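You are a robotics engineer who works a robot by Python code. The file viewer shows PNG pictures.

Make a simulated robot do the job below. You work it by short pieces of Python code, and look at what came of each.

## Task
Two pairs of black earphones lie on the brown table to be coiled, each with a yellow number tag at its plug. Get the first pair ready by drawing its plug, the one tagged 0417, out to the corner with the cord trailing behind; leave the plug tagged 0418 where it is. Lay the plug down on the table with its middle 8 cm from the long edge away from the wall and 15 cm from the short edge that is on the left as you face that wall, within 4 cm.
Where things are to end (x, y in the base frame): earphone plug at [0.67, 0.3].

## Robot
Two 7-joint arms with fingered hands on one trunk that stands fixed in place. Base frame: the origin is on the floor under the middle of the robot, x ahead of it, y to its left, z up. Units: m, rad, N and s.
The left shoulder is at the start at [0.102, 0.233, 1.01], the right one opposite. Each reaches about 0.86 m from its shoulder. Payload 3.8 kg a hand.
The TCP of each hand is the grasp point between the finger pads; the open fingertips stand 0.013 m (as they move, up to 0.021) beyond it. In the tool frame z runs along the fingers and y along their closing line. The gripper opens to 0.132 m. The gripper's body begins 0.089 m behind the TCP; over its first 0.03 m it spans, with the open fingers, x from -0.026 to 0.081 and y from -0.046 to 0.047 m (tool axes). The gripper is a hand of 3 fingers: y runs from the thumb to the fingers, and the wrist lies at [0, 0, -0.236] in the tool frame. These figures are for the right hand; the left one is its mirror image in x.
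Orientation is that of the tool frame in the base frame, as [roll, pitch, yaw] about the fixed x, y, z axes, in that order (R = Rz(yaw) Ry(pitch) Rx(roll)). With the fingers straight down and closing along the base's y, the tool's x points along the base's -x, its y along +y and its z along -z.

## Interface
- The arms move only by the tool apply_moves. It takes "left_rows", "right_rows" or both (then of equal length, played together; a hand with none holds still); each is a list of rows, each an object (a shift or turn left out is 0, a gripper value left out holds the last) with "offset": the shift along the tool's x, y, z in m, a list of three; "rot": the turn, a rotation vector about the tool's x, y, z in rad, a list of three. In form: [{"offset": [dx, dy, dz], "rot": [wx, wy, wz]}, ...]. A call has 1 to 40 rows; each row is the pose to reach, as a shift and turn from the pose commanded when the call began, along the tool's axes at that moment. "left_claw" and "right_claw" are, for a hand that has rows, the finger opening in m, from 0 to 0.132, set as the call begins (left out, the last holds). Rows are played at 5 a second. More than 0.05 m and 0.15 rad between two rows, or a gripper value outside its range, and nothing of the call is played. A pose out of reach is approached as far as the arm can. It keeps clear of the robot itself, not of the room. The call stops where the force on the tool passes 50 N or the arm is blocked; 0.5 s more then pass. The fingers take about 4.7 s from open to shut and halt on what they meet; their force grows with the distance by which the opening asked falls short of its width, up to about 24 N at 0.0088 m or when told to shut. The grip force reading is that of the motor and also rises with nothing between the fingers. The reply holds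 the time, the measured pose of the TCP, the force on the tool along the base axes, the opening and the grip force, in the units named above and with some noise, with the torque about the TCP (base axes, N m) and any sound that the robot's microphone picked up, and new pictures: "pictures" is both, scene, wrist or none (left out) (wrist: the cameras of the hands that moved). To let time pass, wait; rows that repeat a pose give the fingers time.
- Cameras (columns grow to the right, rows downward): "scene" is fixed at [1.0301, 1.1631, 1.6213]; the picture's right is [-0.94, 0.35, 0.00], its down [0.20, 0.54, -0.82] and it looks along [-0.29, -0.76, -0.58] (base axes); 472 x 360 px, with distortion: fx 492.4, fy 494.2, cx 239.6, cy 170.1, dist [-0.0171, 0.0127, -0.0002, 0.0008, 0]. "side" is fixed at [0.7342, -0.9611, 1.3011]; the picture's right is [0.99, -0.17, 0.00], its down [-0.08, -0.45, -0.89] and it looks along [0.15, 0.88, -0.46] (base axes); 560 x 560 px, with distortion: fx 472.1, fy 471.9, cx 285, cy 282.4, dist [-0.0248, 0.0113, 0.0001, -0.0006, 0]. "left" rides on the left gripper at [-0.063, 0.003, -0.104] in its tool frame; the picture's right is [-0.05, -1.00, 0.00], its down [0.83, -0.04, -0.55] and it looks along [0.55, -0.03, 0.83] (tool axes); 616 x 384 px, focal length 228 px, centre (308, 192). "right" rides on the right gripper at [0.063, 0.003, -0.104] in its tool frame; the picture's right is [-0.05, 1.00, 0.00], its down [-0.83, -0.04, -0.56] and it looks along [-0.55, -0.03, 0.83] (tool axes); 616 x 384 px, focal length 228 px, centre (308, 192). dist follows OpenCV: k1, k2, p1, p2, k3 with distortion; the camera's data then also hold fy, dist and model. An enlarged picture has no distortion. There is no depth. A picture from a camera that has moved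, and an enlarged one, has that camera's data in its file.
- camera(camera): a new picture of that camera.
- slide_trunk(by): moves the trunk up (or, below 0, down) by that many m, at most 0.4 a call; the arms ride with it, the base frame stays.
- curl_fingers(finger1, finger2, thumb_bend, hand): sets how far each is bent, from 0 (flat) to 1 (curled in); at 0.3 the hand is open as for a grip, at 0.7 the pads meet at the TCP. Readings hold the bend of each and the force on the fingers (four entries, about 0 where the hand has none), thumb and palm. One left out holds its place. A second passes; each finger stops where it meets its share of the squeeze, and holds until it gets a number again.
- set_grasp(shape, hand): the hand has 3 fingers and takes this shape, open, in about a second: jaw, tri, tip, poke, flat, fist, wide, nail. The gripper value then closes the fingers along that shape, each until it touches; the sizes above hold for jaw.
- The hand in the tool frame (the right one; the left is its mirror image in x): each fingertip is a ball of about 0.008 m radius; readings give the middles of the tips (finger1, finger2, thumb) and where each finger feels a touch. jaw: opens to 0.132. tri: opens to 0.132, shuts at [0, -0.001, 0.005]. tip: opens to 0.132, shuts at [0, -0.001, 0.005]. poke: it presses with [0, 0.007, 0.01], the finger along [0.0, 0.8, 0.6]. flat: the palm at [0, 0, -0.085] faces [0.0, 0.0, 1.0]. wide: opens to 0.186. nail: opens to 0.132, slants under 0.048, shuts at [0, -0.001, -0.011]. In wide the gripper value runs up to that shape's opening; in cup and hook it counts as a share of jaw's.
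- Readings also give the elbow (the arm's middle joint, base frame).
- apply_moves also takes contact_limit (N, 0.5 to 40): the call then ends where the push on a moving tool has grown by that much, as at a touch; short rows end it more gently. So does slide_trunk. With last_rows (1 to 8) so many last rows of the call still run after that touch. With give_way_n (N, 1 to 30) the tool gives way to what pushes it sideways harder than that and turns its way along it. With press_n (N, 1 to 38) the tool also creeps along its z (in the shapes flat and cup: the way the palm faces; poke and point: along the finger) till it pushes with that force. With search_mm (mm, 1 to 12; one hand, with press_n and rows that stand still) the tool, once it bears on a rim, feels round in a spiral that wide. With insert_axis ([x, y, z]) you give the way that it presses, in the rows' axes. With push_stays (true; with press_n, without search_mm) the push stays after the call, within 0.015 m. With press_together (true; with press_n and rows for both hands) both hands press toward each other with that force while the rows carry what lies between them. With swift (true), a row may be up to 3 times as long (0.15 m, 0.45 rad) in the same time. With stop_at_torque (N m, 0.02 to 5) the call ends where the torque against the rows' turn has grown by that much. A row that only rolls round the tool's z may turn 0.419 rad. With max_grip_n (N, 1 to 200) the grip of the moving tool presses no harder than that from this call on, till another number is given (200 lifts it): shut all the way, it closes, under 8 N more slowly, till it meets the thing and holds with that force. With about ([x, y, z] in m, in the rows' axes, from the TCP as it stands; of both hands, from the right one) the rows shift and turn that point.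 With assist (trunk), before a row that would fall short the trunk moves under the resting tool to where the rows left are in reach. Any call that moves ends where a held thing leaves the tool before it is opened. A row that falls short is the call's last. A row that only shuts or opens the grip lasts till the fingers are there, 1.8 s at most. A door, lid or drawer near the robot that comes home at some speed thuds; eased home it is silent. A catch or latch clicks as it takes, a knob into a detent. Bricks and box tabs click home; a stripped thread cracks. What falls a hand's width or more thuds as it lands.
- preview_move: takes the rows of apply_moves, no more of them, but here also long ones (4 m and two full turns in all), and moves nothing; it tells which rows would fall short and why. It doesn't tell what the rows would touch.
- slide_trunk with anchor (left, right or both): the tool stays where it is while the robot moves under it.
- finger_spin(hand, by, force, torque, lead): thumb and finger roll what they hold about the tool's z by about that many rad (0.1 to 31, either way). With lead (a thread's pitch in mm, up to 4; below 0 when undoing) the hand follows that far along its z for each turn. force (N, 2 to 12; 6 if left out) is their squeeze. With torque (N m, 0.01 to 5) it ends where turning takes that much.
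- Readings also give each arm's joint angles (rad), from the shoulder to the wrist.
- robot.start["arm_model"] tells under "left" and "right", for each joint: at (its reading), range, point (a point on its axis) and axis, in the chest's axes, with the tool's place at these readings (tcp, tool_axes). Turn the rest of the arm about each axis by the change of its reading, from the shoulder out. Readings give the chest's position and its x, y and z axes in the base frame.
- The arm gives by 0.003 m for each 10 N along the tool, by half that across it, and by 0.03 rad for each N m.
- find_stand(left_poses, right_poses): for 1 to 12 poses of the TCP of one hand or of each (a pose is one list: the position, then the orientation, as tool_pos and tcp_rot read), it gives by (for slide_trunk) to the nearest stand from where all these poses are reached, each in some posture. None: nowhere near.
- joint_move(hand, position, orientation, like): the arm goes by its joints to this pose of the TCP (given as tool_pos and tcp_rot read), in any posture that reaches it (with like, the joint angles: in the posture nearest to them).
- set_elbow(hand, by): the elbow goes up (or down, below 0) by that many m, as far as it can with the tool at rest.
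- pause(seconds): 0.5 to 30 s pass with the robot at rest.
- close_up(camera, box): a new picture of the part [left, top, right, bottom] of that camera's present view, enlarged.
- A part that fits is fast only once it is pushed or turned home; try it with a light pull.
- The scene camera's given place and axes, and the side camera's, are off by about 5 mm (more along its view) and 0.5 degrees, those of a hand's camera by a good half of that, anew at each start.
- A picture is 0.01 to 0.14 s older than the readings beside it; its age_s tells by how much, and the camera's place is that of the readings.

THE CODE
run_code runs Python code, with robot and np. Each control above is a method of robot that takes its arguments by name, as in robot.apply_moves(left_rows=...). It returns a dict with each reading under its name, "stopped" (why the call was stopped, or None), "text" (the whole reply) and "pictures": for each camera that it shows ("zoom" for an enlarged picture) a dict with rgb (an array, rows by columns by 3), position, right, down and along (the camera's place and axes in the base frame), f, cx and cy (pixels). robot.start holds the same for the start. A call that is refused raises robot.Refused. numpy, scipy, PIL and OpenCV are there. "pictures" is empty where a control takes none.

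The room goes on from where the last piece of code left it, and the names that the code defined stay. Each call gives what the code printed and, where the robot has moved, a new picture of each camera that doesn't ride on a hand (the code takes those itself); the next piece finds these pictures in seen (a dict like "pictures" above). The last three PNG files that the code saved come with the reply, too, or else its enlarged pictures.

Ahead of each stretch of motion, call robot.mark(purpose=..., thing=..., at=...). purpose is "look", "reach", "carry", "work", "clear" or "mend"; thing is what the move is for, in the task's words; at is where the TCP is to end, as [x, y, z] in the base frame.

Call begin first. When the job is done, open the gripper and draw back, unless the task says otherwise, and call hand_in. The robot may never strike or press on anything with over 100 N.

Request:
begin()

```text
The code runs in /workdir/runs/start0.
clock: 0.0
left_tool_pos: [0.4693, 0.3327, 1.0023]
left_tcp_rot: [-3.14, 0.0, -3.14]
left_wrist_force: [-0.2, 0.5, 0.1]
left_ft_torque: [0.0, -0.01, 0.0]
left_grip_width: 0.132
left_gripper_force: 0.1
left_shape: jaw
left_bend: [0.3, 0.3, 0.3]
left_finger forces: [0.0, 0.0, 0.0, 0.1, 0.1, 0.0]
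left_fingertips: [[-0.0121, 0.074, 0.0051], [0.0113, 0.074, 0.0054], [0.0, -0.075, 0.0043]]
left_joint angles: [2.169, 1.588, -0.998, 1.745, -1.206, 2.011, -0.792]
left_elbow: [0.261, 0.4981, 1.1035]
right_tool_pos: [0.4765, -0.0241, 1.0226]
right_tcp_rot: [-3.141, -0.001, -3.142]
right_wrist_force: [-0.3, -0.5, -0.1]
right_ft_torque: [-0.01, 0.01, 0.01]
right_grip_width: 0.1318
right_gripper_force: 0.0
right_shape: jaw
right_bend: [0.3, 0.3, 0.3]
right_finger forces: [0.1, 0.0, 0.1, 0.0, 0.1, 0.0]
right_fingertips: [[0.0115, 0.0736, 0.0051], [-0.0114, 0.0737, 0.005], [-0.0004, -0.0751, 0.004]]
right_joint angles: [2.379, 0.761, -0.995, 1.503, 1.878, -2.011, -0.176]
right_elbow: [0.4043, -0.2795, 1.1237]
trunk travel left (down, up): [-0.302, 0.179]
chest position: [0.0535, 0.0003, 1.0047]
chest axes: [[0.8446, -0.0002, -0.5354], [0.0002, 1.0, 0.0], [0.5354, -0.0001, 0.8446]]
at 0 s; pictures: scene, side
```

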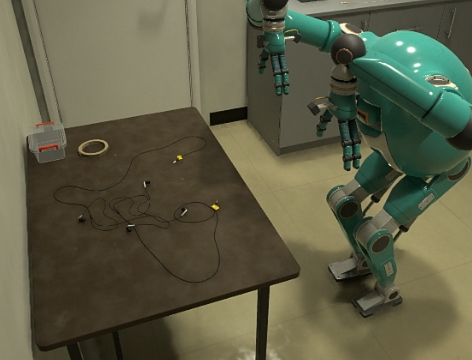

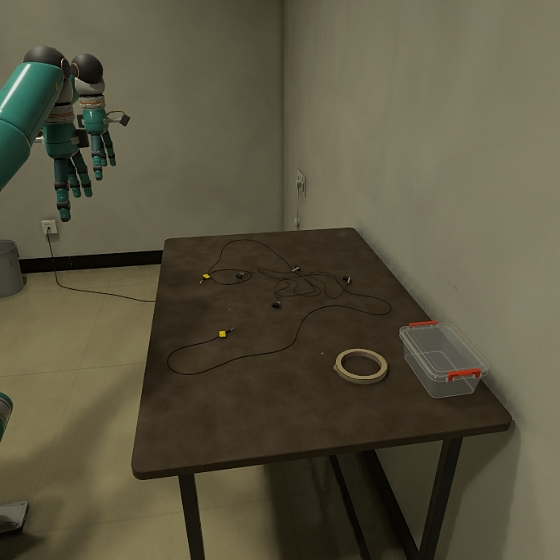

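```python
from PIL import Image
print(robot.start.keys())
for k,v in robot.start['pictures'].items():
    print(k,{a:b for a,b in v.items() if a!='rgb'})
Z={}
def zoom(cam,box,name):
    r=robot.close_up(camera=cam,box=box)
    p=r['pictures']['zoom']; Z[name]=p
    Image.fromarray(p['rgb']).save(name+'.png')
    print(name,p['rgb'].shape,{a:b for a,b in p.items() if a!='rgb'})
    return p
zoom('scene',[30,120,250,300],'a')
zoom('scene',[170,185,230,230],'b')
zoom('scene',[150,135,210,180],'c')
```

```text
dict_keys(['stopped', 'text', 'clock', 'left_tool_pos', 'left_tcp_rot', 'left_wrist_force', 'left_ft_torque', 'left_grip_width', 'left_gripper_force', 'left_shape', 'left_bend', 'left_finger forces', 'left_fingertips', 'left_joint angles', 'left_elbow', 'right_tool_pos', 'right_tcp_rot', 'right_wrist_force', 'right_ft_torque', 'right_grip_width', 'right_gripper_force', 'right_shape', 'right_bend', 'right_finger forces', 'right_fingertips', 'right_joint angles', 'right_elbow', 'trunk travel left (down, up)', 'chest position', 'chest axes', 'pictures', 'arm_model'])
scene {'position': array([1.0301, 1.1631, 1.6213]), 'right': array([-0.9352,  0.354 ,  0.    ]), 'down': array([ 0.2041,  0.5392, -0.817 ]), 'along': array([-0.2893, -0.7641, -0.5766]), 'f': 492.4, 'cx': 239.6, 'cy': 170.1, 'fy': 494.2, 'dist': array([-0.0171,  0.0127, -0.0002,  0.0008,  0.    ]), 'model': 'radial', 'age_s': 0.04}
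right {'position': array([ 0.4141, -0.0221,  1.1246]), 'right': array([5.440e-02, 9.985e-01, 1.000e-04]), 'down': array([ 0.8304, -0.0453,  0.5553]), 'along': array([ 0.5546, -0.0302, -0.8316]), 'f': 227.7, 'cx': 308.0, 'cy': 192.0, 'age_s': 0.043}
left {'position': array([0.5317, 0.3378, 1.1069]), 'right': array([ 5.100e-02, -9.987e-01,  2.000e-04]), 'down': array([-0.8303, -0.0424,  0.5557]), 'along': array([-0.5549, -0.0286, -0.8314]), 'f': 227.7, 'cx': 308.0, 'cy': 192.0, 'age_s': 0.03}
side {'position': array([ 0.7342, -0.9611,  1.3011]), 'right': array([ 0.9857, -0.1685,  0.    ]), 'down': array([-0.0773, -0.4525, -0.8884]), 'along': array([ 0.1497,  0.8757, -0.459 ]), 'f': 472.1, 'cx': 285.0, 'cy': 282.4, 'fy': 471.9, 'dist': array([-0.0248,  0.0113,  0.0001, -0.0006,  0.    ]), 'model': 'radial', 'age_s': 0.037}
a (357, 472, 3) {'position': array([1.0301, 1.1631, 1.6213]), 'right': array([-0.9352,  0.354 ,  0.    ]), 'down': array([ 0.2041,  0.5392, -0.817 ]), 'along': array([-0.2893, -0.7641, -0.5766]), 'f': 976.4, 'cx': 434.4, 'cy': 99.2, 'age_s': 0.04}
b (357, 472, 3) {'position': array([1.0301, 1.1631, 1.6213]), 'right': array([-0.9352,  0.354 ,  0.    ]), 'down': array([ 0.2041,  0.5392, -0.817 ]), 'along': array([-0.2893, -0.7641, -0.5766]), 'f': 3867.3, 'cx': 547.2, 'cy': -114.4, 'age_s': 0.04}
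c (357, 472, 3) {'position': array([1.0301, 1.1631, 1.6213]), 'right': array([-0.9352,  0.354 ,  0.    ]), 'down': array([ 0.2041,  0.5392, -0.817 ]), 'along': array([-0.2893, -0.7641, -0.5766]), 'f': 3867.3, 'cx': 704.5, 'cy': 277.4, 'age_s': 0.04}
at 0 s; pictures: a.png, b.png, c.png
```

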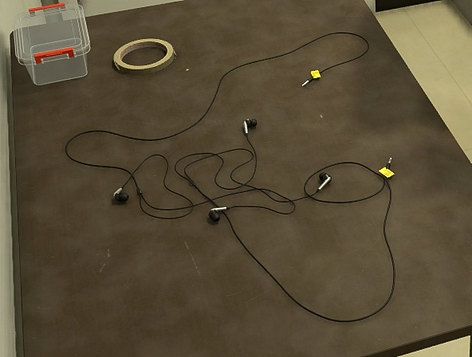

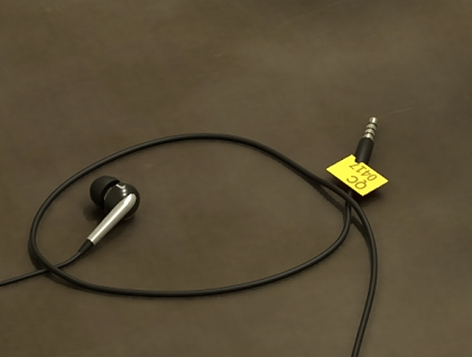

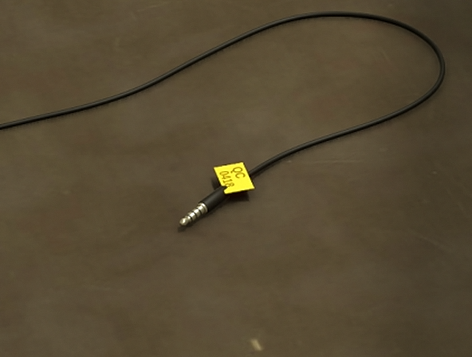

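```python
zoom('scene',[200,192,232,216],'d')
zoom('side',[185,255,265,300],'e')
zoom('side',[192,265,222,290],'f')
```

```text
d (357, 472, 3) {'position': array([1.0301, 1.1631, 1.6213]), 'right': array([-0.9352,  0.354 ,  0.    ]), 'down': array([ 0.2041,  0.5392, -0.817 ]), 'along': array([-0.2893, -0.7641, -0.5766]), 'f': 7258.8, 'cx': 584.2, 'cy': -319.3, 'age_s': 0.04}
e (560, 560, 3) {'position': array([ 0.7342, -0.9611,  1.3011]), 'right': array([ 0.9857, -0.1685,  0.    ]), 'down': array([-0.0773, -0.4525, -0.8884]), 'along': array([ 0.1497,  0.8757, -0.459 ]), 'f': 3303.3, 'cx': 700.1, 'cy': 314.1, 'age_s': 0.037}
f (560, 560, 3) {'position': array([ 0.7342, -0.9611,  1.3011]), 'right': array([ 0.9857, -0.1685,  0.    ]), 'down': array([-0.0773, -0.4525, -0.8884]), 'along': array([ 0.1497,  0.8757, -0.459 ]), 'f': 7319.8, 'cx': 1490.3, 'cy': 355.6, 'age_s': 0.037}
at 0 s; pictures: d.png, e.png, f.png
```

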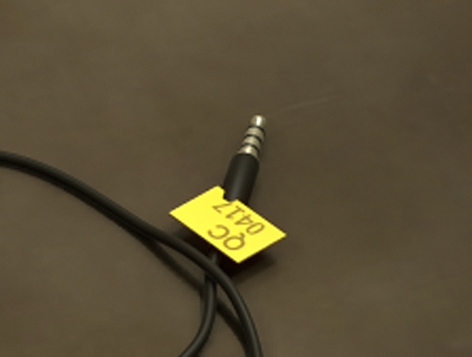

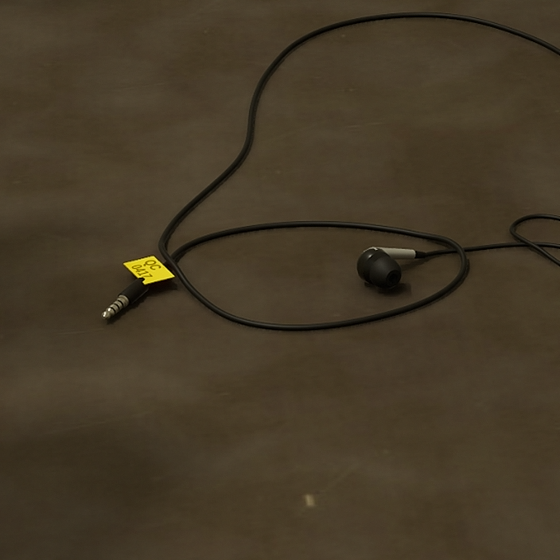

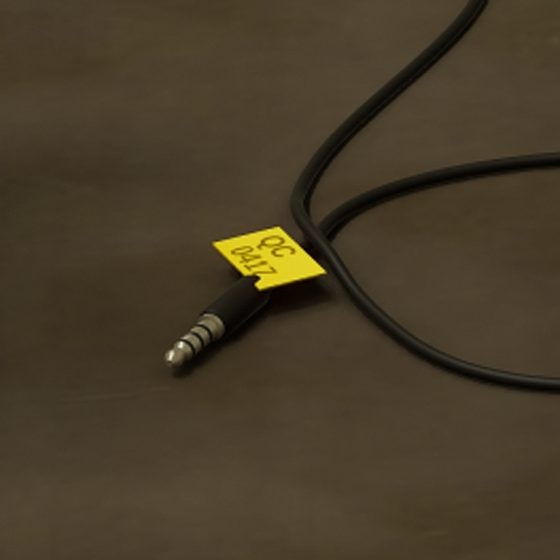

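```python
zoom('scene',[70,170,180,250],'g')
zoom('side',[255,245,365,320],'h')
zoom('side',[130,210,410,400],'i')
```

```text
g (357, 472, 3) {'position': array([1.0301, 1.1631, 1.6213]), 'right': array([-0.9352,  0.354 ,  0.    ]), 'down': array([ 0.2041,  0.5392, -0.817 ]), 'along': array([-0.2893, -0.7641, -0.5766]), 'f': 2102.9, 'cx': 726.7, 'cy': 8.1, 'age_s': 0.04}
h (560, 560, 3) {'position': array([ 0.7342, -0.9611,  1.3011]), 'right': array([ 0.9857, -0.1685,  0.    ]), 'down': array([-0.0773, -0.4525, -0.8884]), 'along': array([ 0.1497,  0.8757, -0.459 ]), 'f': 2401.7, 'cx': 152.3, 'cy': 279.3, 'age_s': 0.037}
i (560, 560, 3) {'position': array([ 0.7342, -0.9611,  1.3011]), 'right': array([ 0.9857, -0.1685,  0.    ]), 'down': array([-0.0773, -0.4525, -0.8884]), 'along': array([ 0.1497,  0.8757, -0.459 ]), 'f': 941.2, 'cx': 309.8, 'cy': 234.6, 'age_s': 0.037}
at 0 s; pictures: g.png, h.png, i.png
```

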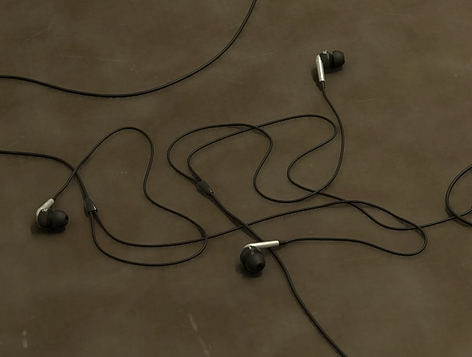

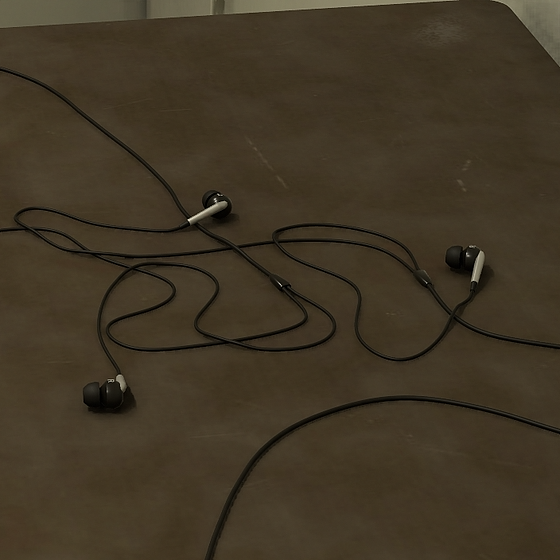

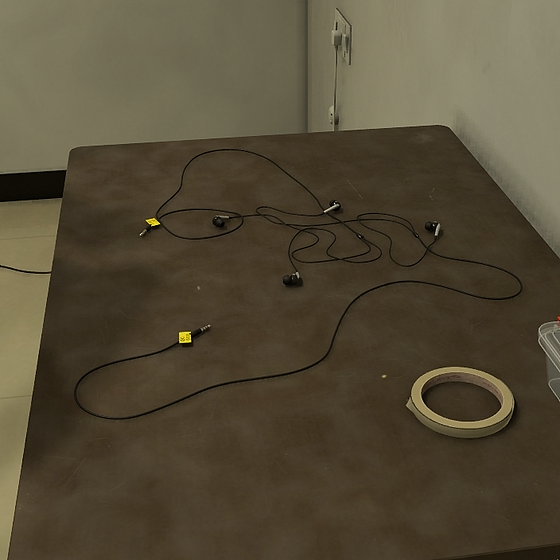

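```python
import cv2
def ray(p,u,v):
    fy=p.get('fy',p['f'])
    if 'dist' in p:
        K=np.array([[p['f'],0,p['cx']],[0,fy,p['cy']],[0,0,1]])
        x,y=cv2.undistortPoints(np.array([[[u,v]]],float),K,np.array(p['dist']))[0,0]
    else:
        x,y=(u-p['cx'])/p['f'],(v-p['cy'])/fy
    d=x*np.array(p['right'])+y*np.array(p['down'])+np.array(p['along'])
    return np.array(p['position']),d/np.linalg.norm(d)
def tri(*rs):
    A=np.zeros((3,3));b=np.zeros(3)
    for o,d in rs:
        M=np.eye(3)-np.outer(d,d);A+=M;b+=M@o
    X=np.linalg.solve(A,b)
    return X,[round(float(np.linalg.norm(np.cross(X-o,d))),4) for o,d in rs]
def onz(p,u,v,z):
    o,d=ray(p,u,v);return o+d*(z-o[2])/d[2]
def proj(p,X):
    X=np.atleast_2d(X)-p['position']
    x=X@p['right'];y=X@p['down'];z=X@p['along']
    x=x/z;y=y/z
    if 'dist' in p:
        k1,k2,p1,p2,k3=p['dist'];r2=x*x+y*y;s=1+k1*r2+k2*r2*r2
        x,y=x*s+2*p1*x*y+p2*(r2+2*x*x),y*s+p1*(r2+2*y*y)+2*p2*x*y
    return np.stack([p['f']*x+p['cx'],p.get('fy',p['f'])*y+p['cy']],-1)
np.set_printoptions(precision=4,suppress=True)
S=robot.start['pictures']
print('tip',tri(ray(Z['d'],259,119),ray(Z['f'],172,358)))
print('collar',tri(ray(Z['d'],247,157),ray(Z['f'],213,322)))
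print('tag c1',tri(ray(Z['d'],286,236),ray(Z['f'],213,243)))
print('tag c2',tri(ray(Z['d'],238,262),ray(Z['f'],279,226)))
print('tag c3',tri(ray(Z['d'],169,213),ray(Z['f'],327,272)))
print('tag c4',tri(ray(Z['d'],218,186),ray(Z['f'],260,290)))
print('mark',tri(ray(Z['c'],256,345),ray(Z['e'],309,500)))
print('mark2',tri(ray(Z['a'],187,70),ray(Z['i'],384,376)))
print('0418 tip',tri(ray(Z['c'],181,224),ray(Z['i'],211,326)))
Image.fromarray(S['left']['rgb']).save('l.png');Image.fromarray(S['right']['rgb']).save('r.png')
print(robot.start['arm_model'])
```

```text
tip (array([0.702 , 0.1235, 0.7509]), [0.0012, 0.0012])
collar (array([0.7084, 0.1345, 0.7515]), [0.0008, 0.0008])
tag c1 (array([0.7093, 0.161 , 0.7529]), [0.0011, 0.0011])
tag c2 (array([0.7203, 0.1653, 0.7531]), [0.001, 0.001])
tag c3 (array([0.7278, 0.1468, 0.7529]), [0.001, 0.001])
tag c4 (array([0.7166, 0.1423, 0.7528]), [0.001, 0.001])
mark (array([ 0.7666, -0.0143,  0.7471]), [0.0012, 0.0012])
mark2 (array([ 0.937 , -0.2163,  0.7456]), [0.0005, 0.0005])
0418 tip (array([ 0.774 , -0.1013,  0.7491]), [0.0007, 0.0007])
{'left': {'at': [2.16944, 1.58773, -0.9985, 1.74603, -1.20602, 2.00992, -0.79238], 'range': [[-1.15192, 2.96706], [-0.40143, 2.56563], [-2.56563, 2.56563], [0.03491, 2.51327], [-2.86234, 2.86234], [-2.00713, 2.00713], [-3.00197, 3.00197]], 'point': [[0.02, 0.1739, 0.0], [0.0369, 0.2335, 0.0305], [0.0592, 0.3177, 0.0725], [0.122, 0.4997, 0.1939], [0.1606, 0.462, 0.2777], [0.2245, 0.3335, 0.4204], [0.254, 0.3334, 0.3739]], 'axis': [[0.0, -0.9553, -0.2955], [-0.5636, -0.2441, 0.7892], [-0.2308, -0.8708, -0.4342], [0.9033, -0.0259, -0.4281], [-0.3158, 0.6353, -0.7048], [0.5934, 0.7118, 0.3758], [-0.5359, 0.001, 0.8443]], 'slides': [False, False, False, False, False, False, False], 'tcp': [0.3512, 0.3332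, 0.2208], 'tool_axes': [[-0.8443, 0.0004, -0.5359], [0.0009, 1.0, -0.0006], [0.5359, -0.001, -0.8443]]}, 'right': {'at': [2.37923, 0.76061, -0.99571, 1.50255, 1.87815, -2.0101, -0.1768], 'range': [[-1.15192, 2.96706], [-0.40143, 2.56563], [-2.56563, 2.56563], [0.03491, 2.51327], [-2.86234, 2.86234], [-2.00713, 2.00713], [-3.00197, 3.00197]], 'point': [[0.02, -0.1739, 0.0], [0.0341, -0.2325, 0.0336], [0.0939, -0.2551, 0.1061], [0.2295, -0.2808, 0.2871], [0.2392, -0.2047, 0.3508], [0.2203, -0.0244, 0.4408], [0.2498, -0.0244, 0.3944]], 'axis': [[0.0, -0.9553, 0.2955], [0.7232, -0.2041, -0.6598], [0.6187, -0.2332, 0.7502], [-0.7738, -0.3459, 0.5306], [-0.0933, 0.8908, 0.4447], [0.8312, -0.1761, 0.5273], [0.5357, 0.0003, -0.8444]], 'slides': [False, False, False, False, False, False, False], 'tcp': [0.3469, -0.0244, 0.2412], 'tool_axes': [[-0.8444, 0.0003, -0.5357], [0.0001, 1.0, 0.0004], [0.5357, 0.0003, -0.8444]]}}
at 0 s; pictures: l.png, r.png
```

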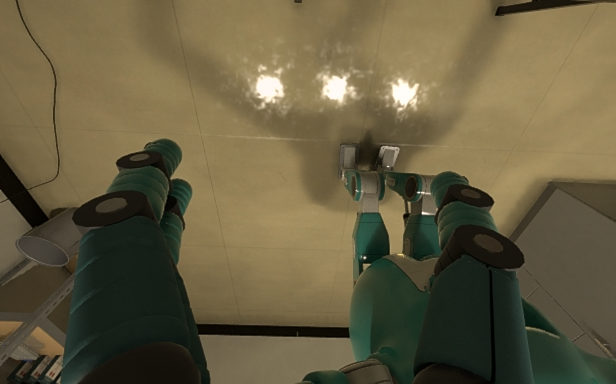

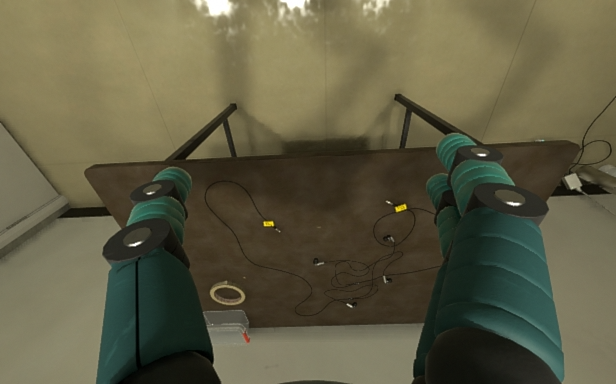

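```python
from PIL import ImageDraw
def topview(cam,x0,x1,y0,y1,res,z=0.748,tile=60,name='top',grid=0.05):
    base=robot.camera(camera=cam)['pictures'][cam]
    H=int(round((x1-x0)/res));W=int(round((y1-y0)/res))
    xs=x1-(np.arange(H)+.5)*res; ys=y1-(np.arange(W)+.5)*res
    P=np.stack([np.repeat(xs,W),np.tile(ys,H),np.full(H*W,z)],-1)
    uv=proj(base,P)
    h,w=base['rgb'].shape[:2]
    out=np.zeros((H,W,3),np.uint8)
    u0,v0=np.clip(uv.min(0),0,None);u1,v1=np.minimum(uv.max(0),[w,h])
    th=int(tile*h/w)
    for u in np.arange(u0,u1,tile-4):
        for v in np.arange(v0,v1,th-4):
            uu=int(min(u,w-tile));vv=int(min(v,h-th))
            m=(uv[:,0]>=uu)&(uv[:,0]<uu+tile)&(uv[:,1]>=vv)&(uv[:,1]<vv+th)
            if not m.any(): continue
            p=robot.close_up(camera=cam,box=[uu,vv,uu+tile,vv+th])['pictures']['zoom']
            q=proj(p,P).astype(np.float32).reshape(H,W,2)
            hh,ww=p['rgb'].shape[:2]
            ok=(q[...,0]>1)&(q[...,0]<ww-2)&(q[...,1]>1)&(q[...,1]<hh-2)
            im=cv2.remap(p['rgb'],q[...,0],q[...,1],cv2.INTER_LINEAR)
            out[ok]=im[ok]
    out=(255*(out/255.)**0.65).astype(np.uint8)
    I=Image.fromarray(out);d=ImageDraw.Draw(I,'RGBA')
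    for x in np.arange(np.ceil(x0/grid)*grid,x1,grid):
        r=(x1-x)/res;d.line([(0,r),(W,r)],fill=(255,255,255,50));d.text((2,r),'%.2f'%x,fill=(255,255,255,255))
    for y in np.arange(np.ceil(y0/grid)*grid,y1,grid):
        c=(y1-y)/res;d.line([(c,0),(c,H)],fill=(255,255,255,50));d.text((c+2,2),'%.2f'%y,fill=(255,255,255,255))
    c=(y1-0.3)/res;r=(x1-0.67)/res;R=0.04/res
    d.ellipse([c-R,r-R,c+R,r+R],outline=(0,255,0,160))
    I.save(name+'.png');return I
topview('scene',0.55,1.2,-0.35,0.5,0.0007,name='top')
topview('scene',0.66,0.9,0.05,0.29,0.0003,name='top2',grid=0.02)
zoom('scene',[168,200,196,224],'j')
```

```text
j (357, 472, 3) {'position': array([1.0301, 1.1631, 1.6213]), 'right': array([-0.9352,  0.354 ,  0.    ]), 'down': array([ 0.2041,  0.5392, -0.817 ]), 'along': array([-0.2893, -0.7641, -0.5766]), 'f': 7337.4, 'cx': 1095.1, 'cy': -444.0, 'age_s': 0.04}
at 0 s; pictures: top.png, top2.png, j.png
```

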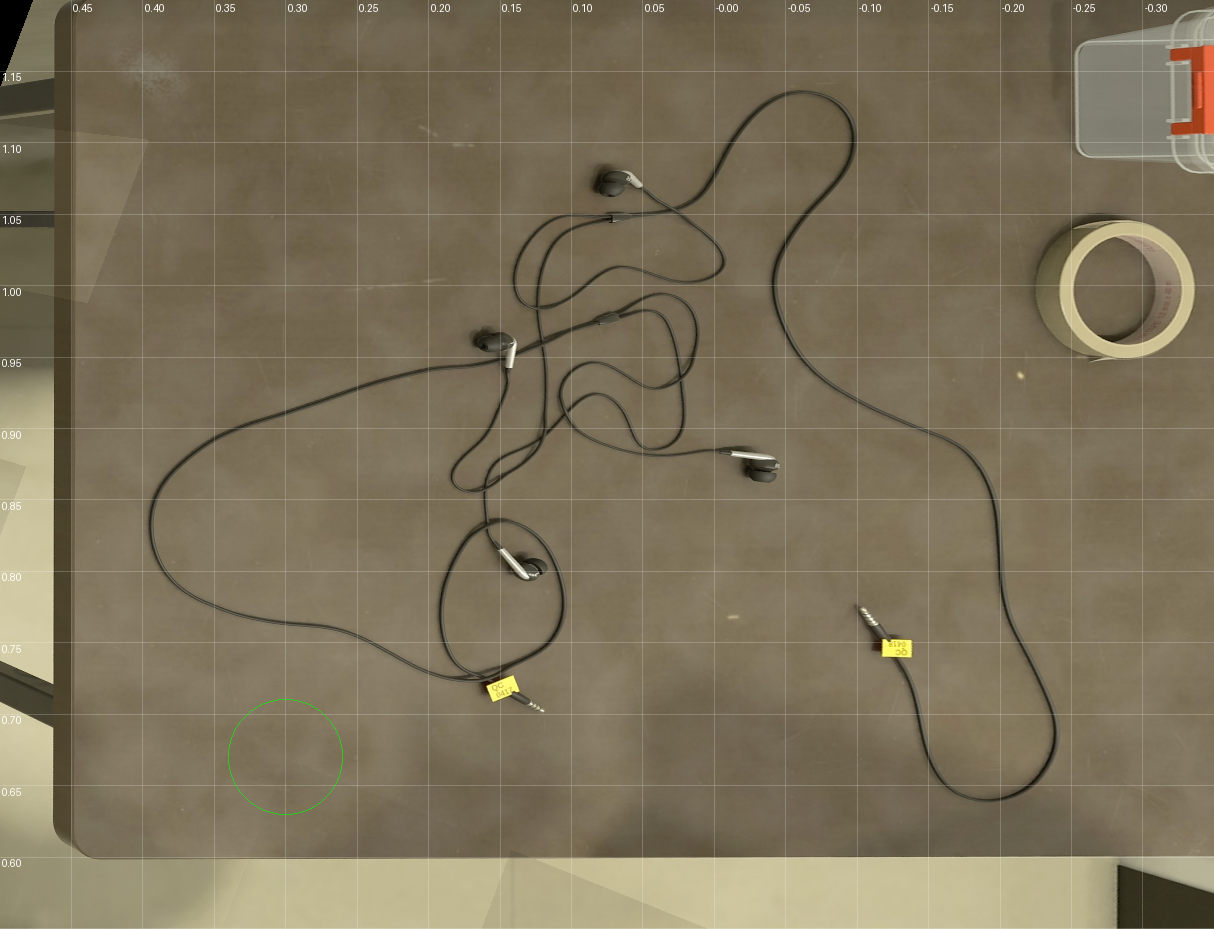

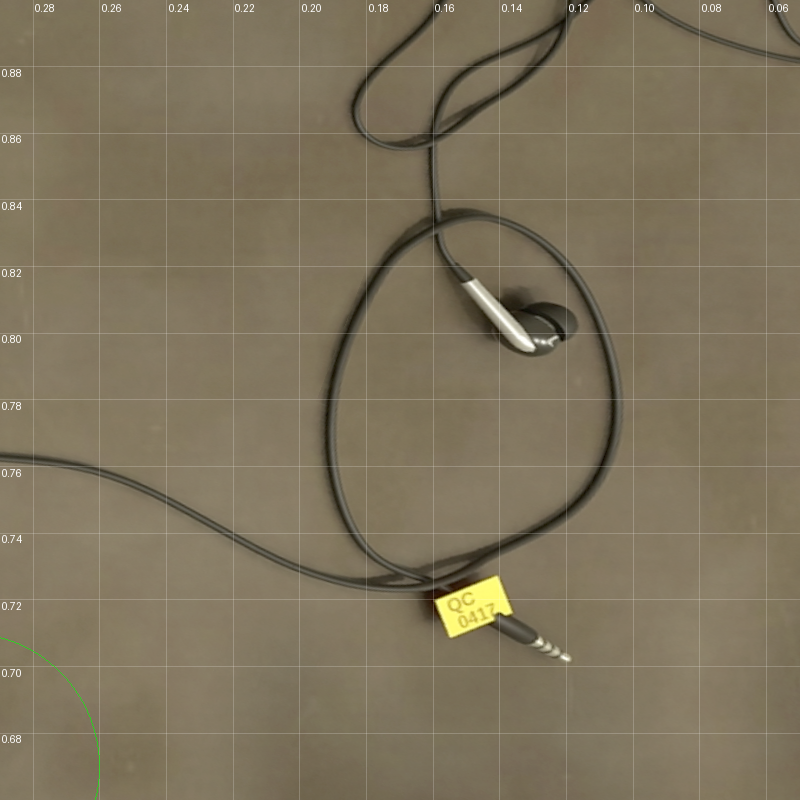

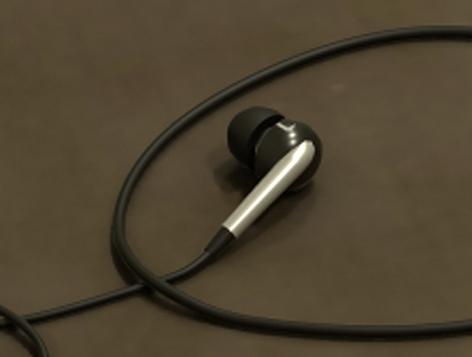

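```python
from scipy.spatial.transform import Rotation as Rot
def Rdown(yaw):  # yaw from the start orientation, about base z
    return Rot.from_euler('z',yaw).as_matrix()@np.diag([-1.,1,-1])
def pose(p,R): return list(map(float,p))+list(map(float,Rot.from_matrix(R).as_euler('xyz')))
g=np.array([0.711,0.138,0.752]);t=np.array([0.67,0.30,0.752])
for y0,y1 in [(60,-45),(60,-60),(60,0),(-120,-225)]:
    r=robot.find_stand(left_poses=[pose(g,Rdown(np.radians(y0))),pose(g+[0,0,0.06],Rdown(np.radians(y0))),pose(t,Rdown(np.radians(y1))),pose(t+[0,0,0.1],Rdown(np.radians(y1)))])
    print(y0,y1,r['text'])
st=robot.start
p0=np.array(st['left_tool_pos']);R0=Rot.from_euler('xyz',st['left_tcp_rot']).as_matrix()
def row(p0,R0,p,R): return {'offset':list(map(float,R0.T@(p-p0))),'rot':list(map(float,Rot.from_matrix(R0.T@R).as_rotvec()))}
rows=[row(p0,R0,g+[0,0,0.06],Rdown(np.radians(60))),row(p0,R0,g,Rdown(np.radians(60))),row(p0,R0,g+[0,0,0.03],Rdown(np.radians(60))),row(p0,R0,t+[0,0,0.03],Rdown(np.radians(-45))),row(p0,R0,t,Rdown(np.radians(-45)))]
print(robot.preview_move(left_rows=rows)['text'])
zoom('right',[370,188,430,226],'k')
```

```text
60 -45 by: None
60 -60 by: None
60 0 by: None
-120 -225 by: None
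every row is in reach
left fingertips at the last pose, as now bent (base frame): [[0.731, 0.344, 0.747], [0.714, 0.361, 0.747], [0.617, 0.247, 0.748]]
k (384, 616, 3) {'position': array([ 0.4141, -0.0221,  1.1246]), 'right': array([0.0544, 0.9985, 0.0001]), 'down': array([ 0.8304, -0.0453,  0.5553]), 'along': array([ 0.5546, -0.0302, -0.8316]), 'f': 2300.5, 'cx': -621.7, 'cy': 40.4, 'age_s': 0.043}
at 0 s; pictures: scene, side, k.png
```

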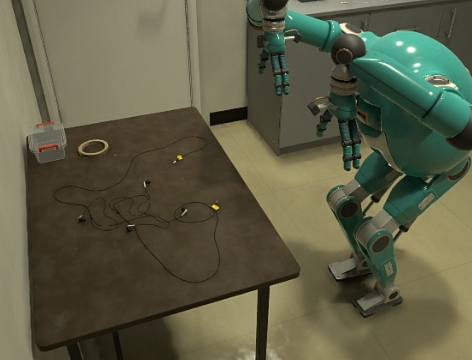

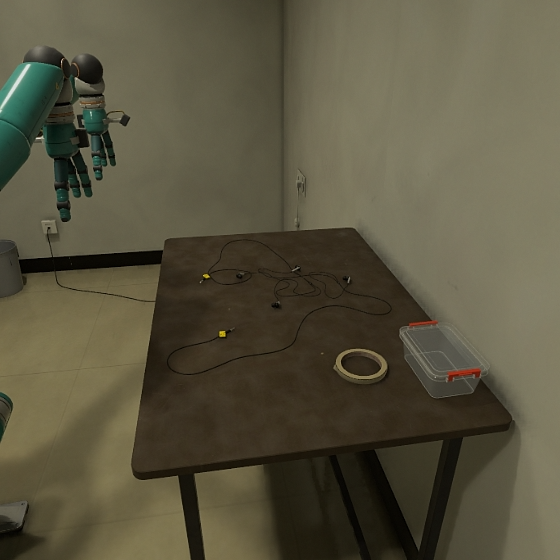

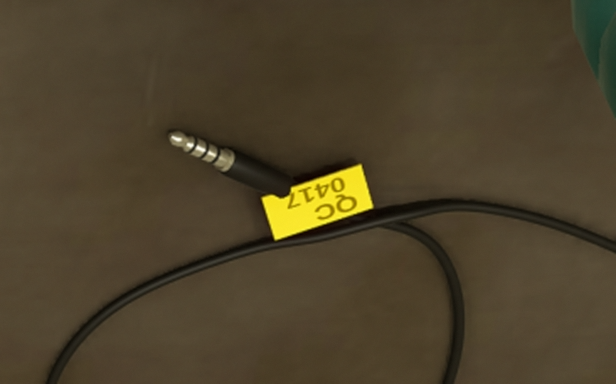

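```python
print('tip',tri(ray(Z['d'],259,119),ray(Z['f'],172,358),ray(Z['k'],172,138)))
print('collar',tri(ray(Z['d'],247,157),ray(Z['f'],213,322),ray(Z['k'],231,162)))
print('tag c1',tri(ray(Z['d'],286,236),ray(Z['f'],213,243),ray(Z['k'],361,164)))
print('tag c2',tri(ray(Z['d'],238,262),ray(Z['f'],279,226),ray(Z['k'],373,208)))
print('tag c3',tri(ray(Z['d'],169,213),ray(Z['f'],327,272),ray(Z['k'],275,239)))
print('tag c4',tri(ray(Z['d'],218,186),ray(Z['f'],260,290),ray(Z['k'],262,197)))
from scipy.optimize import least_squares
AM=st['arm_model']['left']
def fk(q,rd=st):
    C=np.array(rd['chest axes']).T;c=np.array(rd['chest position'])
    R=np.eye(3);tt=np.zeros(3);pts=[]
    for i in range(7):
        a=np.array(AM['axis'][i]);a/=np.linalg.norm(a);p=np.array(AM['point'][i])
        pts.append(c+C@(R@p+tt))
        Ri=Rot.from_rotvec(a*(q[i]-AM['at'][i])).as_matrix()
        tt=R@(p-Ri@p)+tt;R=R@Ri
    return c+C@(R@np.array(AM['tcp'])+tt),C@R@np.array(AM['tool_axes']).T,np.array(pts)
p,R,pts=fk(AM['at']);print(p,R,pts,sep='\n')
print(np.linalg.norm(pts[3]-pts[1]),np.linalg.norm(pts[5]-pts[3]))
for nm,P in [('g',pose(g,Rdown(np.radians(60)))),('g+',pose(g+[0,0,.05],Rdown(np.radians(60)))),('t',pose(t,Rdown(np.radians(-45)))),('t+',pose(t+[0,0,.1],Rdown(np.radians(-45))))]:
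    print(nm,robot.find_stand(left_poses=[P])['text'])
for dx in [0,0.01,0.02,0.03,0.05]:
    print(dx,robot.preview_move(left_rows=[row(p0,R0,g+[dx,0,0.06],Rdown(np.radians(60))),row(p0,R0,g+[dx,0,0],Rdown(np.radians(60)))])['text'])
```

```text
tip (array([0.7006, 0.1234, 0.7494]), [0.0025, 0.0017, 0.0031])
collar (array([0.707 , 0.1353, 0.7501]), [0.0026, 0.0012, 0.0034])
tag c1 (array([0.7078, 0.1614, 0.7515]), [0.0027, 0.0014, 0.0033])
tag c2 (array([0.7189, 0.1658, 0.7518]), [0.0025, 0.0013, 0.0031])
tag c3 (array([0.7264, 0.1472, 0.7515]), [0.0025, 0.0014, 0.0032])
tag c4 (array([0.7152, 0.1428, 0.7514]), [0.0025, 0.0013, 0.0032])
[0.4684 0.3334 1.0032]
[[-1.      0.0006  0.0006]
 [ 0.0006  1.     -0.001 ]
 [-0.0006 -0.001  -1.    ]]
[[0.0704 0.1742 0.994 ]
 [0.101  0.2338 1.0107]
 [0.1424 0.318  1.0342]
 [0.2605 0.5    1.1031]
 [0.3379 0.4622 1.1533]
 [0.4683 0.3337 1.2396]
 [0.4683 0.3336 1.1845]]
0.3237333786643929 0.29905118666531333
g by: None
g+ by: None
t by: -0.1
t+ by: 0.0
0 every row is in reach
left fingertips at the last pose, as now bent (base frame): [[0.653, 0.186, 0.747], [0.641, 0.165, 0.747], [0.776, 0.101, 0.748]]
0.01 left hand would fall short: row 1, 2 (row 1: the arm is stretched; short by 0.005 m and 0.017 rad; the last pose is in reach with the trunk moved by -0.05 m; with assist the robot looks for a place from which the rows are in reach)
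left fingertips at the last pose, as now bent (base frame): [[0.663, 0.186, 0.747], [0.651, 0.165, 0.747], [0.786, 0.101, 0.748]]
0.02 left hand would fall short: row 1, 2 (row 1: the arm is stretched; short by 0.019 m and 0.052 rad; the last pose is in reach with the trunk moved by -0.1 m; with assist the robot looks for a place from which the rows are in reach)
left fingertips at the last pose, as now bent (base frame): [[0.673, 0.186, 0.747], [0.661, 0.165, 0.747], [0.796, 0.101, 0.748]]
0.03 left hand would fall short: row 1, 2 (row 1: the arm is stretched; short by 0.032 m and 0.087 rad; the last pose is in reach with the trunk moved by -0.15 m; with assist the robot looks for a place from which the rows are in reach)
left fingertips at the last pose, as now bent (base frame): [[0.683, 0.186, 0.747], [0.671, 0.165, 0.747], [0.806, 0.101, 0.748]]
0.05 left hand would fall short: row 1, 2 (row 1: the arm is stretched; short by 0.057 m and 0.14 rad; no clear posture reaches the last pose from here; it does with the tool turned by [-0.262, -0.454, 0.0] rad about the base axes; with assist the robot looks for a place from which the rows are in reach)
left fingertips at the last pose, as now bent (base frame): [[0.703, 0.186, 0.747], [0.691, 0.165, 0.747], [0.826, 0.1, 0.748]]
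at 0 s; pictures: scene, side
```

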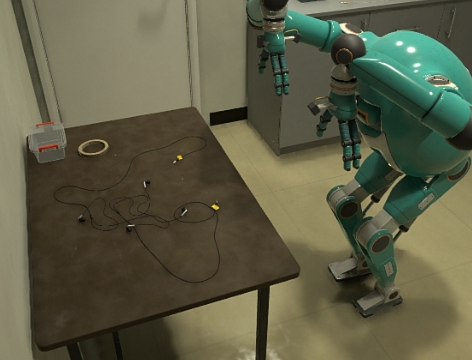

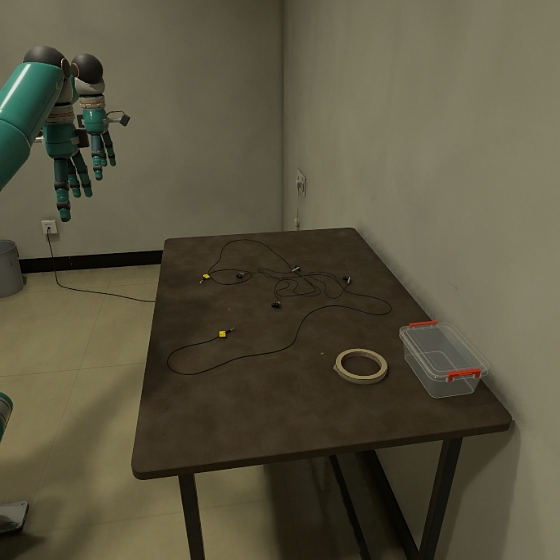

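```python
def show(r,keys=('stopped','clock','left_tool_pos','left_tcp_rot','left_wrist_force','left_ft_torque','left_grip_width','left_gripper_force','left_shape','left_bend','left_finger forces','left_fingertips','left_joint angles','left_elbow','chest position','right_tool_pos')):
    for k in keys: print(k,r.get(k))
robot.mark(purpose='reach',thing='earphone plug tagged 0417',at=[0.710,0.139,0.752])
r=robot.slide_trunk(by=-0.1);print(r['text'])
r=robot.set_grasp(shape='nail',hand='left');print(r['text'])
last=r
print(fk(r['left_joint angles'],r))
```

```text
clock: 1.8
left_tool_pos: [0.4699, 0.3331, 0.9035]
left_tcp_rot: [-3.139, 0.004, 3.141]
left_wrist_force: [0.7, 0.7, -0.5]
left_ft_torque: [-0.01, 0.01, 0.0]
left_grip_width: 0.132
left_gripper_force: 0.1
left_shape: jaw
left_bend: [0.3, 0.3, 0.3]
left_finger forces: [0.0, 0.0, 0.1, 0.0, 0.0, 0.0]
left_fingertips: [[-0.0121, 0.074, 0.0051], [0.0113, 0.074, 0.0054], [0.0, -0.075, 0.0043]]
left_joint angles: [2.262, 1.656, -0.983, 1.827, -1.176, 2.011, -0.752]
left_elbow: [0.2676, 0.5096, 1.0005]
right_tool_pos: [0.4763, -0.0252, 0.9231]
right_tcp_rot: [-3.141, -0.001, 3.14]
right_wrist_force: [-0.3, 0.5, -0.3]
right_ft_torque: [0.0, 0.0, 0.0]
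right_grip_width: 0.1318
right_gripper_force: 0.0
right_shape: jaw
right_bend: [0.3, 0.3, 0.3]
right_finger forces: [0.0, 0.0, 0.1, 0.0, 0.1, 0.0]
right_fingertips: [[0.0115, 0.0736, 0.0051], [-0.0114, 0.0737, 0.005], [-0.0004, -0.0751, 0.004]]
right_joint angles: [2.466, 0.792, -0.988, 1.588, 1.904, -2.012, -0.098]
right_elbow: [0.4243, -0.2876, 1.0224]
trunk travel left (down, up): [-0.202, 0.279]
chest position: [0.0743, -0.001, 0.9095]
chest axes: [[0.7882, 0.0001, -0.6154], [0.0, 1.0, 0.0001], [0.6154, -0.0001, 0.7882]]
clock: 2.7
left_tool_pos: [0.4696, 0.3329, 0.9021]
left_tcp_rot: [-3.141, 0.002, 3.141]
left_wrist_force: [0.9, -0.1, 0.1]
left_ft_torque: [0.01, 0.02, 0.03]
left_grip_width: 0.132
left_gripper_force: 0.1
left_shape: nail
left_bend: [0.3, 0.3, 0.3]
left_finger forces: [0.0, 0.0, 0.1, 0.0, 0.0, 0.0]
left_fingertips: [[-0.0121, 0.074, 0.0051], [0.0113, 0.074, 0.0054], [0.0, -0.075, 0.0043]]
left_joint angles: [2.26, 1.656, -0.984, 1.827, -1.176, 2.009, -0.752]
left_elbow: [0.2676, 0.5096, 1.0005]
right_tool_pos: [0.4773, -0.0245, 0.9215]
right_tcp_rot: [-3.141, -0.001, 3.14]
right_wrist_force: [-0.2, 0.6, -0.4]
right_ft_torque: [0.03, 0.05, -0.01]
right_grip_width: 0.1318
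right_gripper_force: 0.1
right_shape: jaw
right_bend: [0.3, 0.3, 0.3]
right_finger forces: [0.0, 0.1, 0.1, 0.0, 0.1, 0.1]
right_fingertips: [[0.0115, 0.0736, 0.0051], [-0.0114, 0.0737, 0.005], [-0.0004, -0.0751, 0.004]]
right_joint angles: [2.464, 0.792, -0.99, 1.588, 1.904, -2.011, -0.099]
right_elbow: [0.4243, -0.2876, 1.0224]
trunk travel left (down, up): [-0.202, 0.279]
chest position: [0.0746, -0.0009, 0.9095]
chest axes: [[0.788, 0.0, -0.6156], [0.0, 1.0, 0.0], [0.6156, 0.0, 0.788]]
(array([0.47  , 0.3321, 0.9017]), array([[-1.    , -0.0001,  0.001 ],
       [-0.0001,  1.    , -0.0016],
       [-0.001 , -0.0015, -1.    ]]), array([[0.0904, 0.173 , 0.8972],
       [0.1224, 0.2322, 0.9126],
       [0.1599, 0.3185, 0.9347],
       [0.2692, 0.5069, 1.001 ],
       [0.3446, 0.4661, 1.0518],
       [0.4697, 0.3325, 1.1381],
       [0.4698, 0.3324, 1.083 ]]))
at 3 s; pictures: scene, side
```

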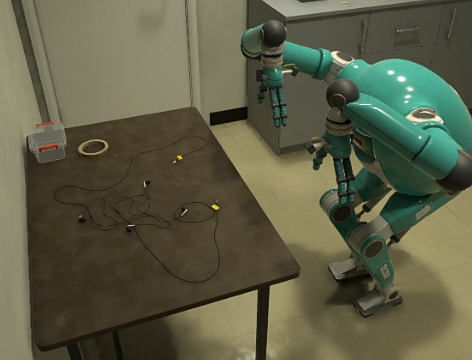

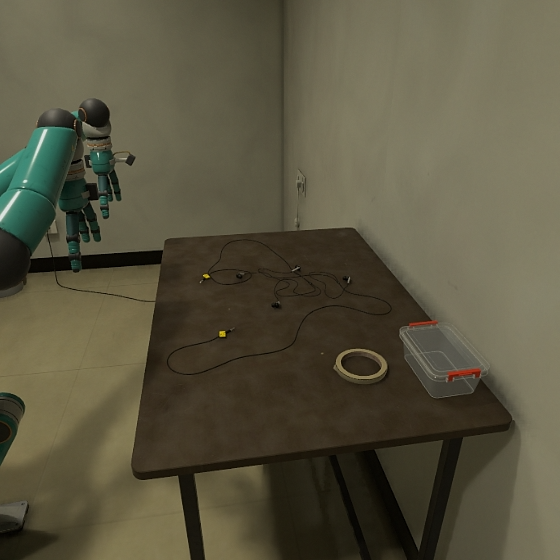

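```python
def cur(r): return np.array(r['left_tool_pos']),Rot.from_euler('xyz',r['left_tcp_rot']).as_matrix()
def ease(s): return s*s*(3-2*s)
pc,Rc=np.array([0.4695,0.3329,1.0023-0.1]),Rdown(0)
hov=np.array([0.709,0.139,0.79]);yaw0=np.radians(61)
N=20;rows=[]
c1=np.array([0.69,0.155,0.87])
for i in range(1,N+1):
    s=ease(i/N)
    p=(1-s)**2*pc+2*s*(1-s)*c1+s*s*hov
    rows.append(row(pc,Rc,p,Rdown(yaw0*s)))
pv=robot.preview_move(left_rows=rows)['text'];print(pv)
if pv.startswith('every row'):
    r=robot.apply_moves(left_rows=rows,left_claw=0.017,pictures='wrist');show(r);last=r
    pc,Rc=hov.copy(),Rdown(yaw0)
    Z['w1']=r['pictures']['left'];Image.fromarray(Z['w1']['rgb']).save('w1.png')
    print({a:b for a,b in Z['w1'].items() if a!='rgb'})
    u,v=proj(Z['w1'],[0.709,0.139,0.75])[0];print(u,v)
    zoom('left',[int(u-64),int(v-40),int(u+64),int(v+40)],'w1z')
```

```text
every row is in reach
left fingertips at the last pose, as now bent (base frame): [[0.65, 0.186, 0.785], [0.638, 0.165, 0.785], [0.775, 0.103, 0.786]]
stopped None
clock 6.9
left_tool_pos [0.7088, 0.1397, 0.7902]
left_tcp_rot [-3.141, -0.002, -2.079]
left_wrist_force [0.2, 0.1, 0.6]
left_ft_torque [-0.01, 0.0, 0.0]
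left_grip_width 0.0165
left_gripper_force 0.1
left_shape nail
left_bend [0.71, 0.71, 0.54]
left_finger forces [0.0, 0.0, 0.0, 0.1, 0.0, 0.1]
left_fingertips [[-0.0128, 0.0156, -0.0115], [0.0125, 0.0162, -0.0107], [-0.0004, -0.0175, -0.0107]]
left_joint angles [2.382, 0.693, -1.421, 0.675, -1.426, 1.714, 0.0]
left_elbow [0.4377, 0.2572, 0.9788]
chest position [0.0751, -0.0009, 0.9098]
right_tool_pos [0.4772, -0.0243, 0.9218]
{'position': array([0.7373, 0.1971, 0.8947]), 'right': array([ 0.8962, -0.4435,  0.0012]), 'down': array([-0.3691, -0.7444,  0.5564]), 'along': array([-0.2459, -0.4991, -0.8309]), 'f': 227.7, 'cx': 308.0, 'cy': 192.0, 'age_s': 0.031}
308.3371299673579 152.9061757276859
w1z (384, 616, 3) {'position': array([0.7373, 0.1971, 0.8947]), 'right': array([ 0.8962, -0.4435,  0.0012]), 'down': array([-0.3691, -0.7444,  0.5564]), 'along': array([-0.2459, -0.4991, -0.8309]), 'f': 1092.7, 'cx': 308.0, 'cy': 384.0, 'age_s': 0.031}
at 7 s; pictures: scene, side, w1.png, w1z.png
```

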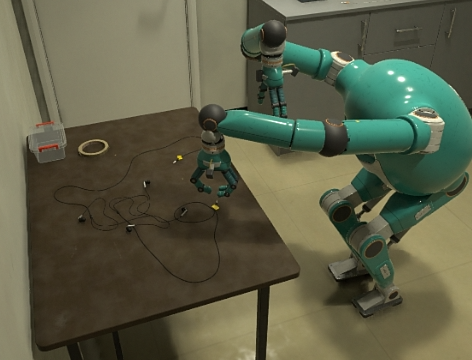

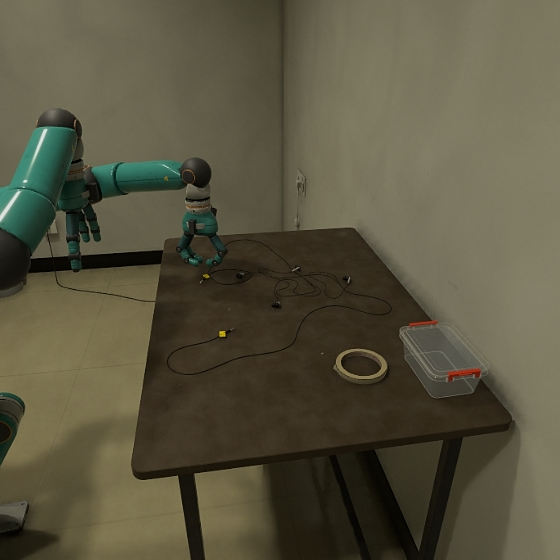

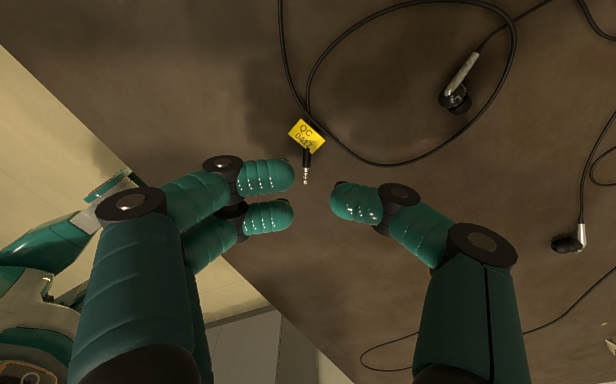

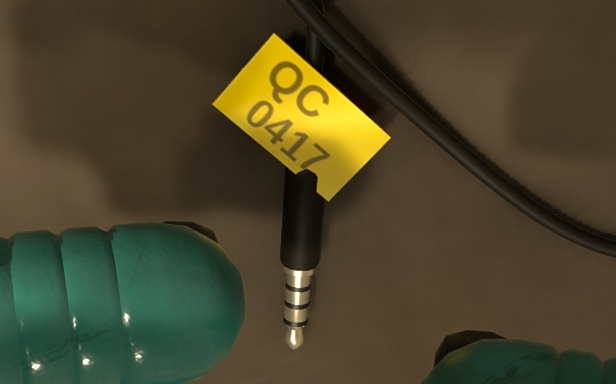

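```python
W=Z['w1z']
obs={'tip':[('d',259,119),('f',172,358),('k',172,138),('w1z',294,344)],
'collar':[('d',247,157),('f',213,322),('k',231,162),('w1z',300,265)],
'c1':[('d',286,236),('f',213,243),('k',361,164),('w1z',213,104)],
'c2':[('d',238,262),('f',279,226),('k',373,208),('w1z',274,33)],
'c3':[('d',169,213),('f',327,272),('k',275,239),('w1z',391,138)],
'c4':[('d',218,186),('f',260,290),('k',262,197),('w1z',329,201)]}
pm,Rm=cur(last)
for k,o in obs.items():
    X,e=tri(*[ray(Z[n],u,v) for n,u,v in o])
    X2,e2=tri(*[ray(Z[n],u,v) for n,u,v in o[2:]])
    X3,e3=tri(*[ray(Z[n],u,v) for n,u,v in (o[1],o[3])])
    print(k,X,e,X2,e2,X3,e3)
    for z in (0.748,0.750,0.753): 
        P=onz(W,o[3][1],o[3][2],z+(0.002 if k[1].isdigit() else 0));print('    ',P,Rm.T@(P-pm))
print('dia',np.linalg.norm(onz(W,282,230,.75)-onz(W,323,232,.75)))
for uv in [(400,103),(450,150),(500,190),(560,227)]:
    P=onz(W,*uv,0.749);print('cord',P,Rm.T@(P-pm))
zoom('side',[170,235,240,295],'s1')
zoom('scene',[185,165,245,220],'s2')
zoom('left',[230,140,390,240],'s3')
```

```text
tip [0.6992 0.1216 0.7508] [0.0038, 0.0021, 0.0032, 0.0039] [0.6956 0.1207 0.7526] [0.0016, 0.0016] [0.699  0.1199 0.7536] [0.002, 0.002]
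     [0.6953 0.1168 0.748 ] [0.0265 0.0007 0.0423]
     [0.6958 0.1179 0.75  ] [0.0253 0.0007 0.0403]
     [0.6967 0.1195 0.753 ] [0.0235 0.0008 0.0372]
collar [0.7058 0.1334 0.7513] [0.0032, 0.0021, 0.0037, 0.0036] [0.7023 0.1329 0.753 ] [0.0021, 0.0021] [0.7058 0.1315 0.7537] [0.002, 0.002]
     [0.7024 0.1288 0.748 ] [0.0125 0.0004 0.0422]
     [0.7028 0.1298 0.75  ] [0.0115 0.0004 0.0402]
     [0.7036 0.1312 0.753 ] [0.0099 0.0004 0.0372]
c1 [0.7066 0.1598 0.7524] [0.0035, 0.0021, 0.0032, 0.0033] [0.7032 0.1591 0.7535] [0.0014, 0.0014] [0.7064 0.1583 0.755 ] [0.0019, 0.0019]
     [0.7032 0.157  0.75  ] [-0.0125  0.0133  0.0402]
     [0.7037 0.1576 0.752 ] [-0.0132  0.0132  0.0382]
     [0.7044 0.1584 0.755 ] [-0.0143  0.013   0.0352]
c2 [0.7178 0.1643 0.7525] [0.0032, 0.002, 0.003, 0.0029] [0.7147 0.1638 0.7534] [0.0014, 0.0014] [0.7176 0.163  0.7548] [0.0018, 0.0018]
     [0.7151 0.1618 0.75  ] [-0.0224  0.0053  0.0402]
     [0.7154 0.1623 0.752 ] [-0.023   0.0053  0.0382]
     [0.7158 0.163  0.755 ] [-0.0239  0.0052  0.0351]
c3 [0.7253 0.1454 0.7524] [0.0032, 0.002, 0.0034, 0.0032] [0.7221 0.1448 0.7537] [0.0019, 0.0019] [0.7251 0.1437 0.7549] [0.0017, 0.0017]
     [0.723  0.1418 0.75  ] [-0.0088 -0.0113  0.0402]
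     [0.7232 0.1426 0.752 ] [-0.0096 -0.0111  0.0382]
     [0.7235 0.1437 0.755 ] [-0.0107 -0.0108  0.0352]
c4 [0.714  0.1409 0.7525] [0.0033, 0.002, 0.0034, 0.0034] [0.7107 0.1403 0.7539] [0.0019, 0.0019] [0.7139 0.1392 0.7549] [0.0018, 0.0018]
     [0.7112 0.1371 0.75  ] [ 0.001  -0.0033  0.0402]
     [0.7115 0.138  0.752 ] [ 0.0001 -0.0032  0.0382]
     [0.7121 0.1392 0.755 ] [-0.0012 -0.0031  0.0352]
dia 0.005981623590826752
cord [0.726  0.1455 0.749 ] [-0.0135 -0.0122  0.0412]
cord [0.7296 0.1362 0.749 ] [-0.0071 -0.0198  0.0412]
cord [0.7337 0.1274 0.749 ] [-0.0014 -0.0277  0.0412]
cord [0.7395 0.118  0.749 ] [ 0.0039 -0.0374  0.0412]
s1 (560, 560, 3) {'position': array([ 0.7342, -0.9611,  1.3011]), 'right': array([ 0.9857, -0.1685,  0.    ]), 'down': array([-0.0773, -0.4525, -0.8884]), 'along': array([ 0.1497,  0.8757, -0.459 ]), 'f': 3766.9, 'cx': 918.8, 'cy': 419.1, 'age_s': 0.038}
s2 (357, 472, 3) {'position': array([1.0301, 1.1631, 1.6213]), 'right': array([-0.9352,  0.354 ,  0.    ]), 'down': array([ 0.2041,  0.5392, -0.817 ]), 'along': array([-0.2893, -0.7641, -0.5766]), 'f': 3210.1, 'cx': 396.3, 'cy': 32.8, 'age_s': 0.041}
s3 (384, 616, 3) {'position': array([0.7373, 0.1971, 0.8947]), 'right': array([ 0.8962, -0.4435,  0.0012]), 'down': array([-0.3691, -0.7444,  0.5564]), 'along': array([-0.2459, -0.4991, -0.8309]), 'f': 874.2, 'cx': 300.3, 'cy': 199.7, 'age_s': 0.031}
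at 7 s; pictures: s1.png, s2.png, s3.png
```

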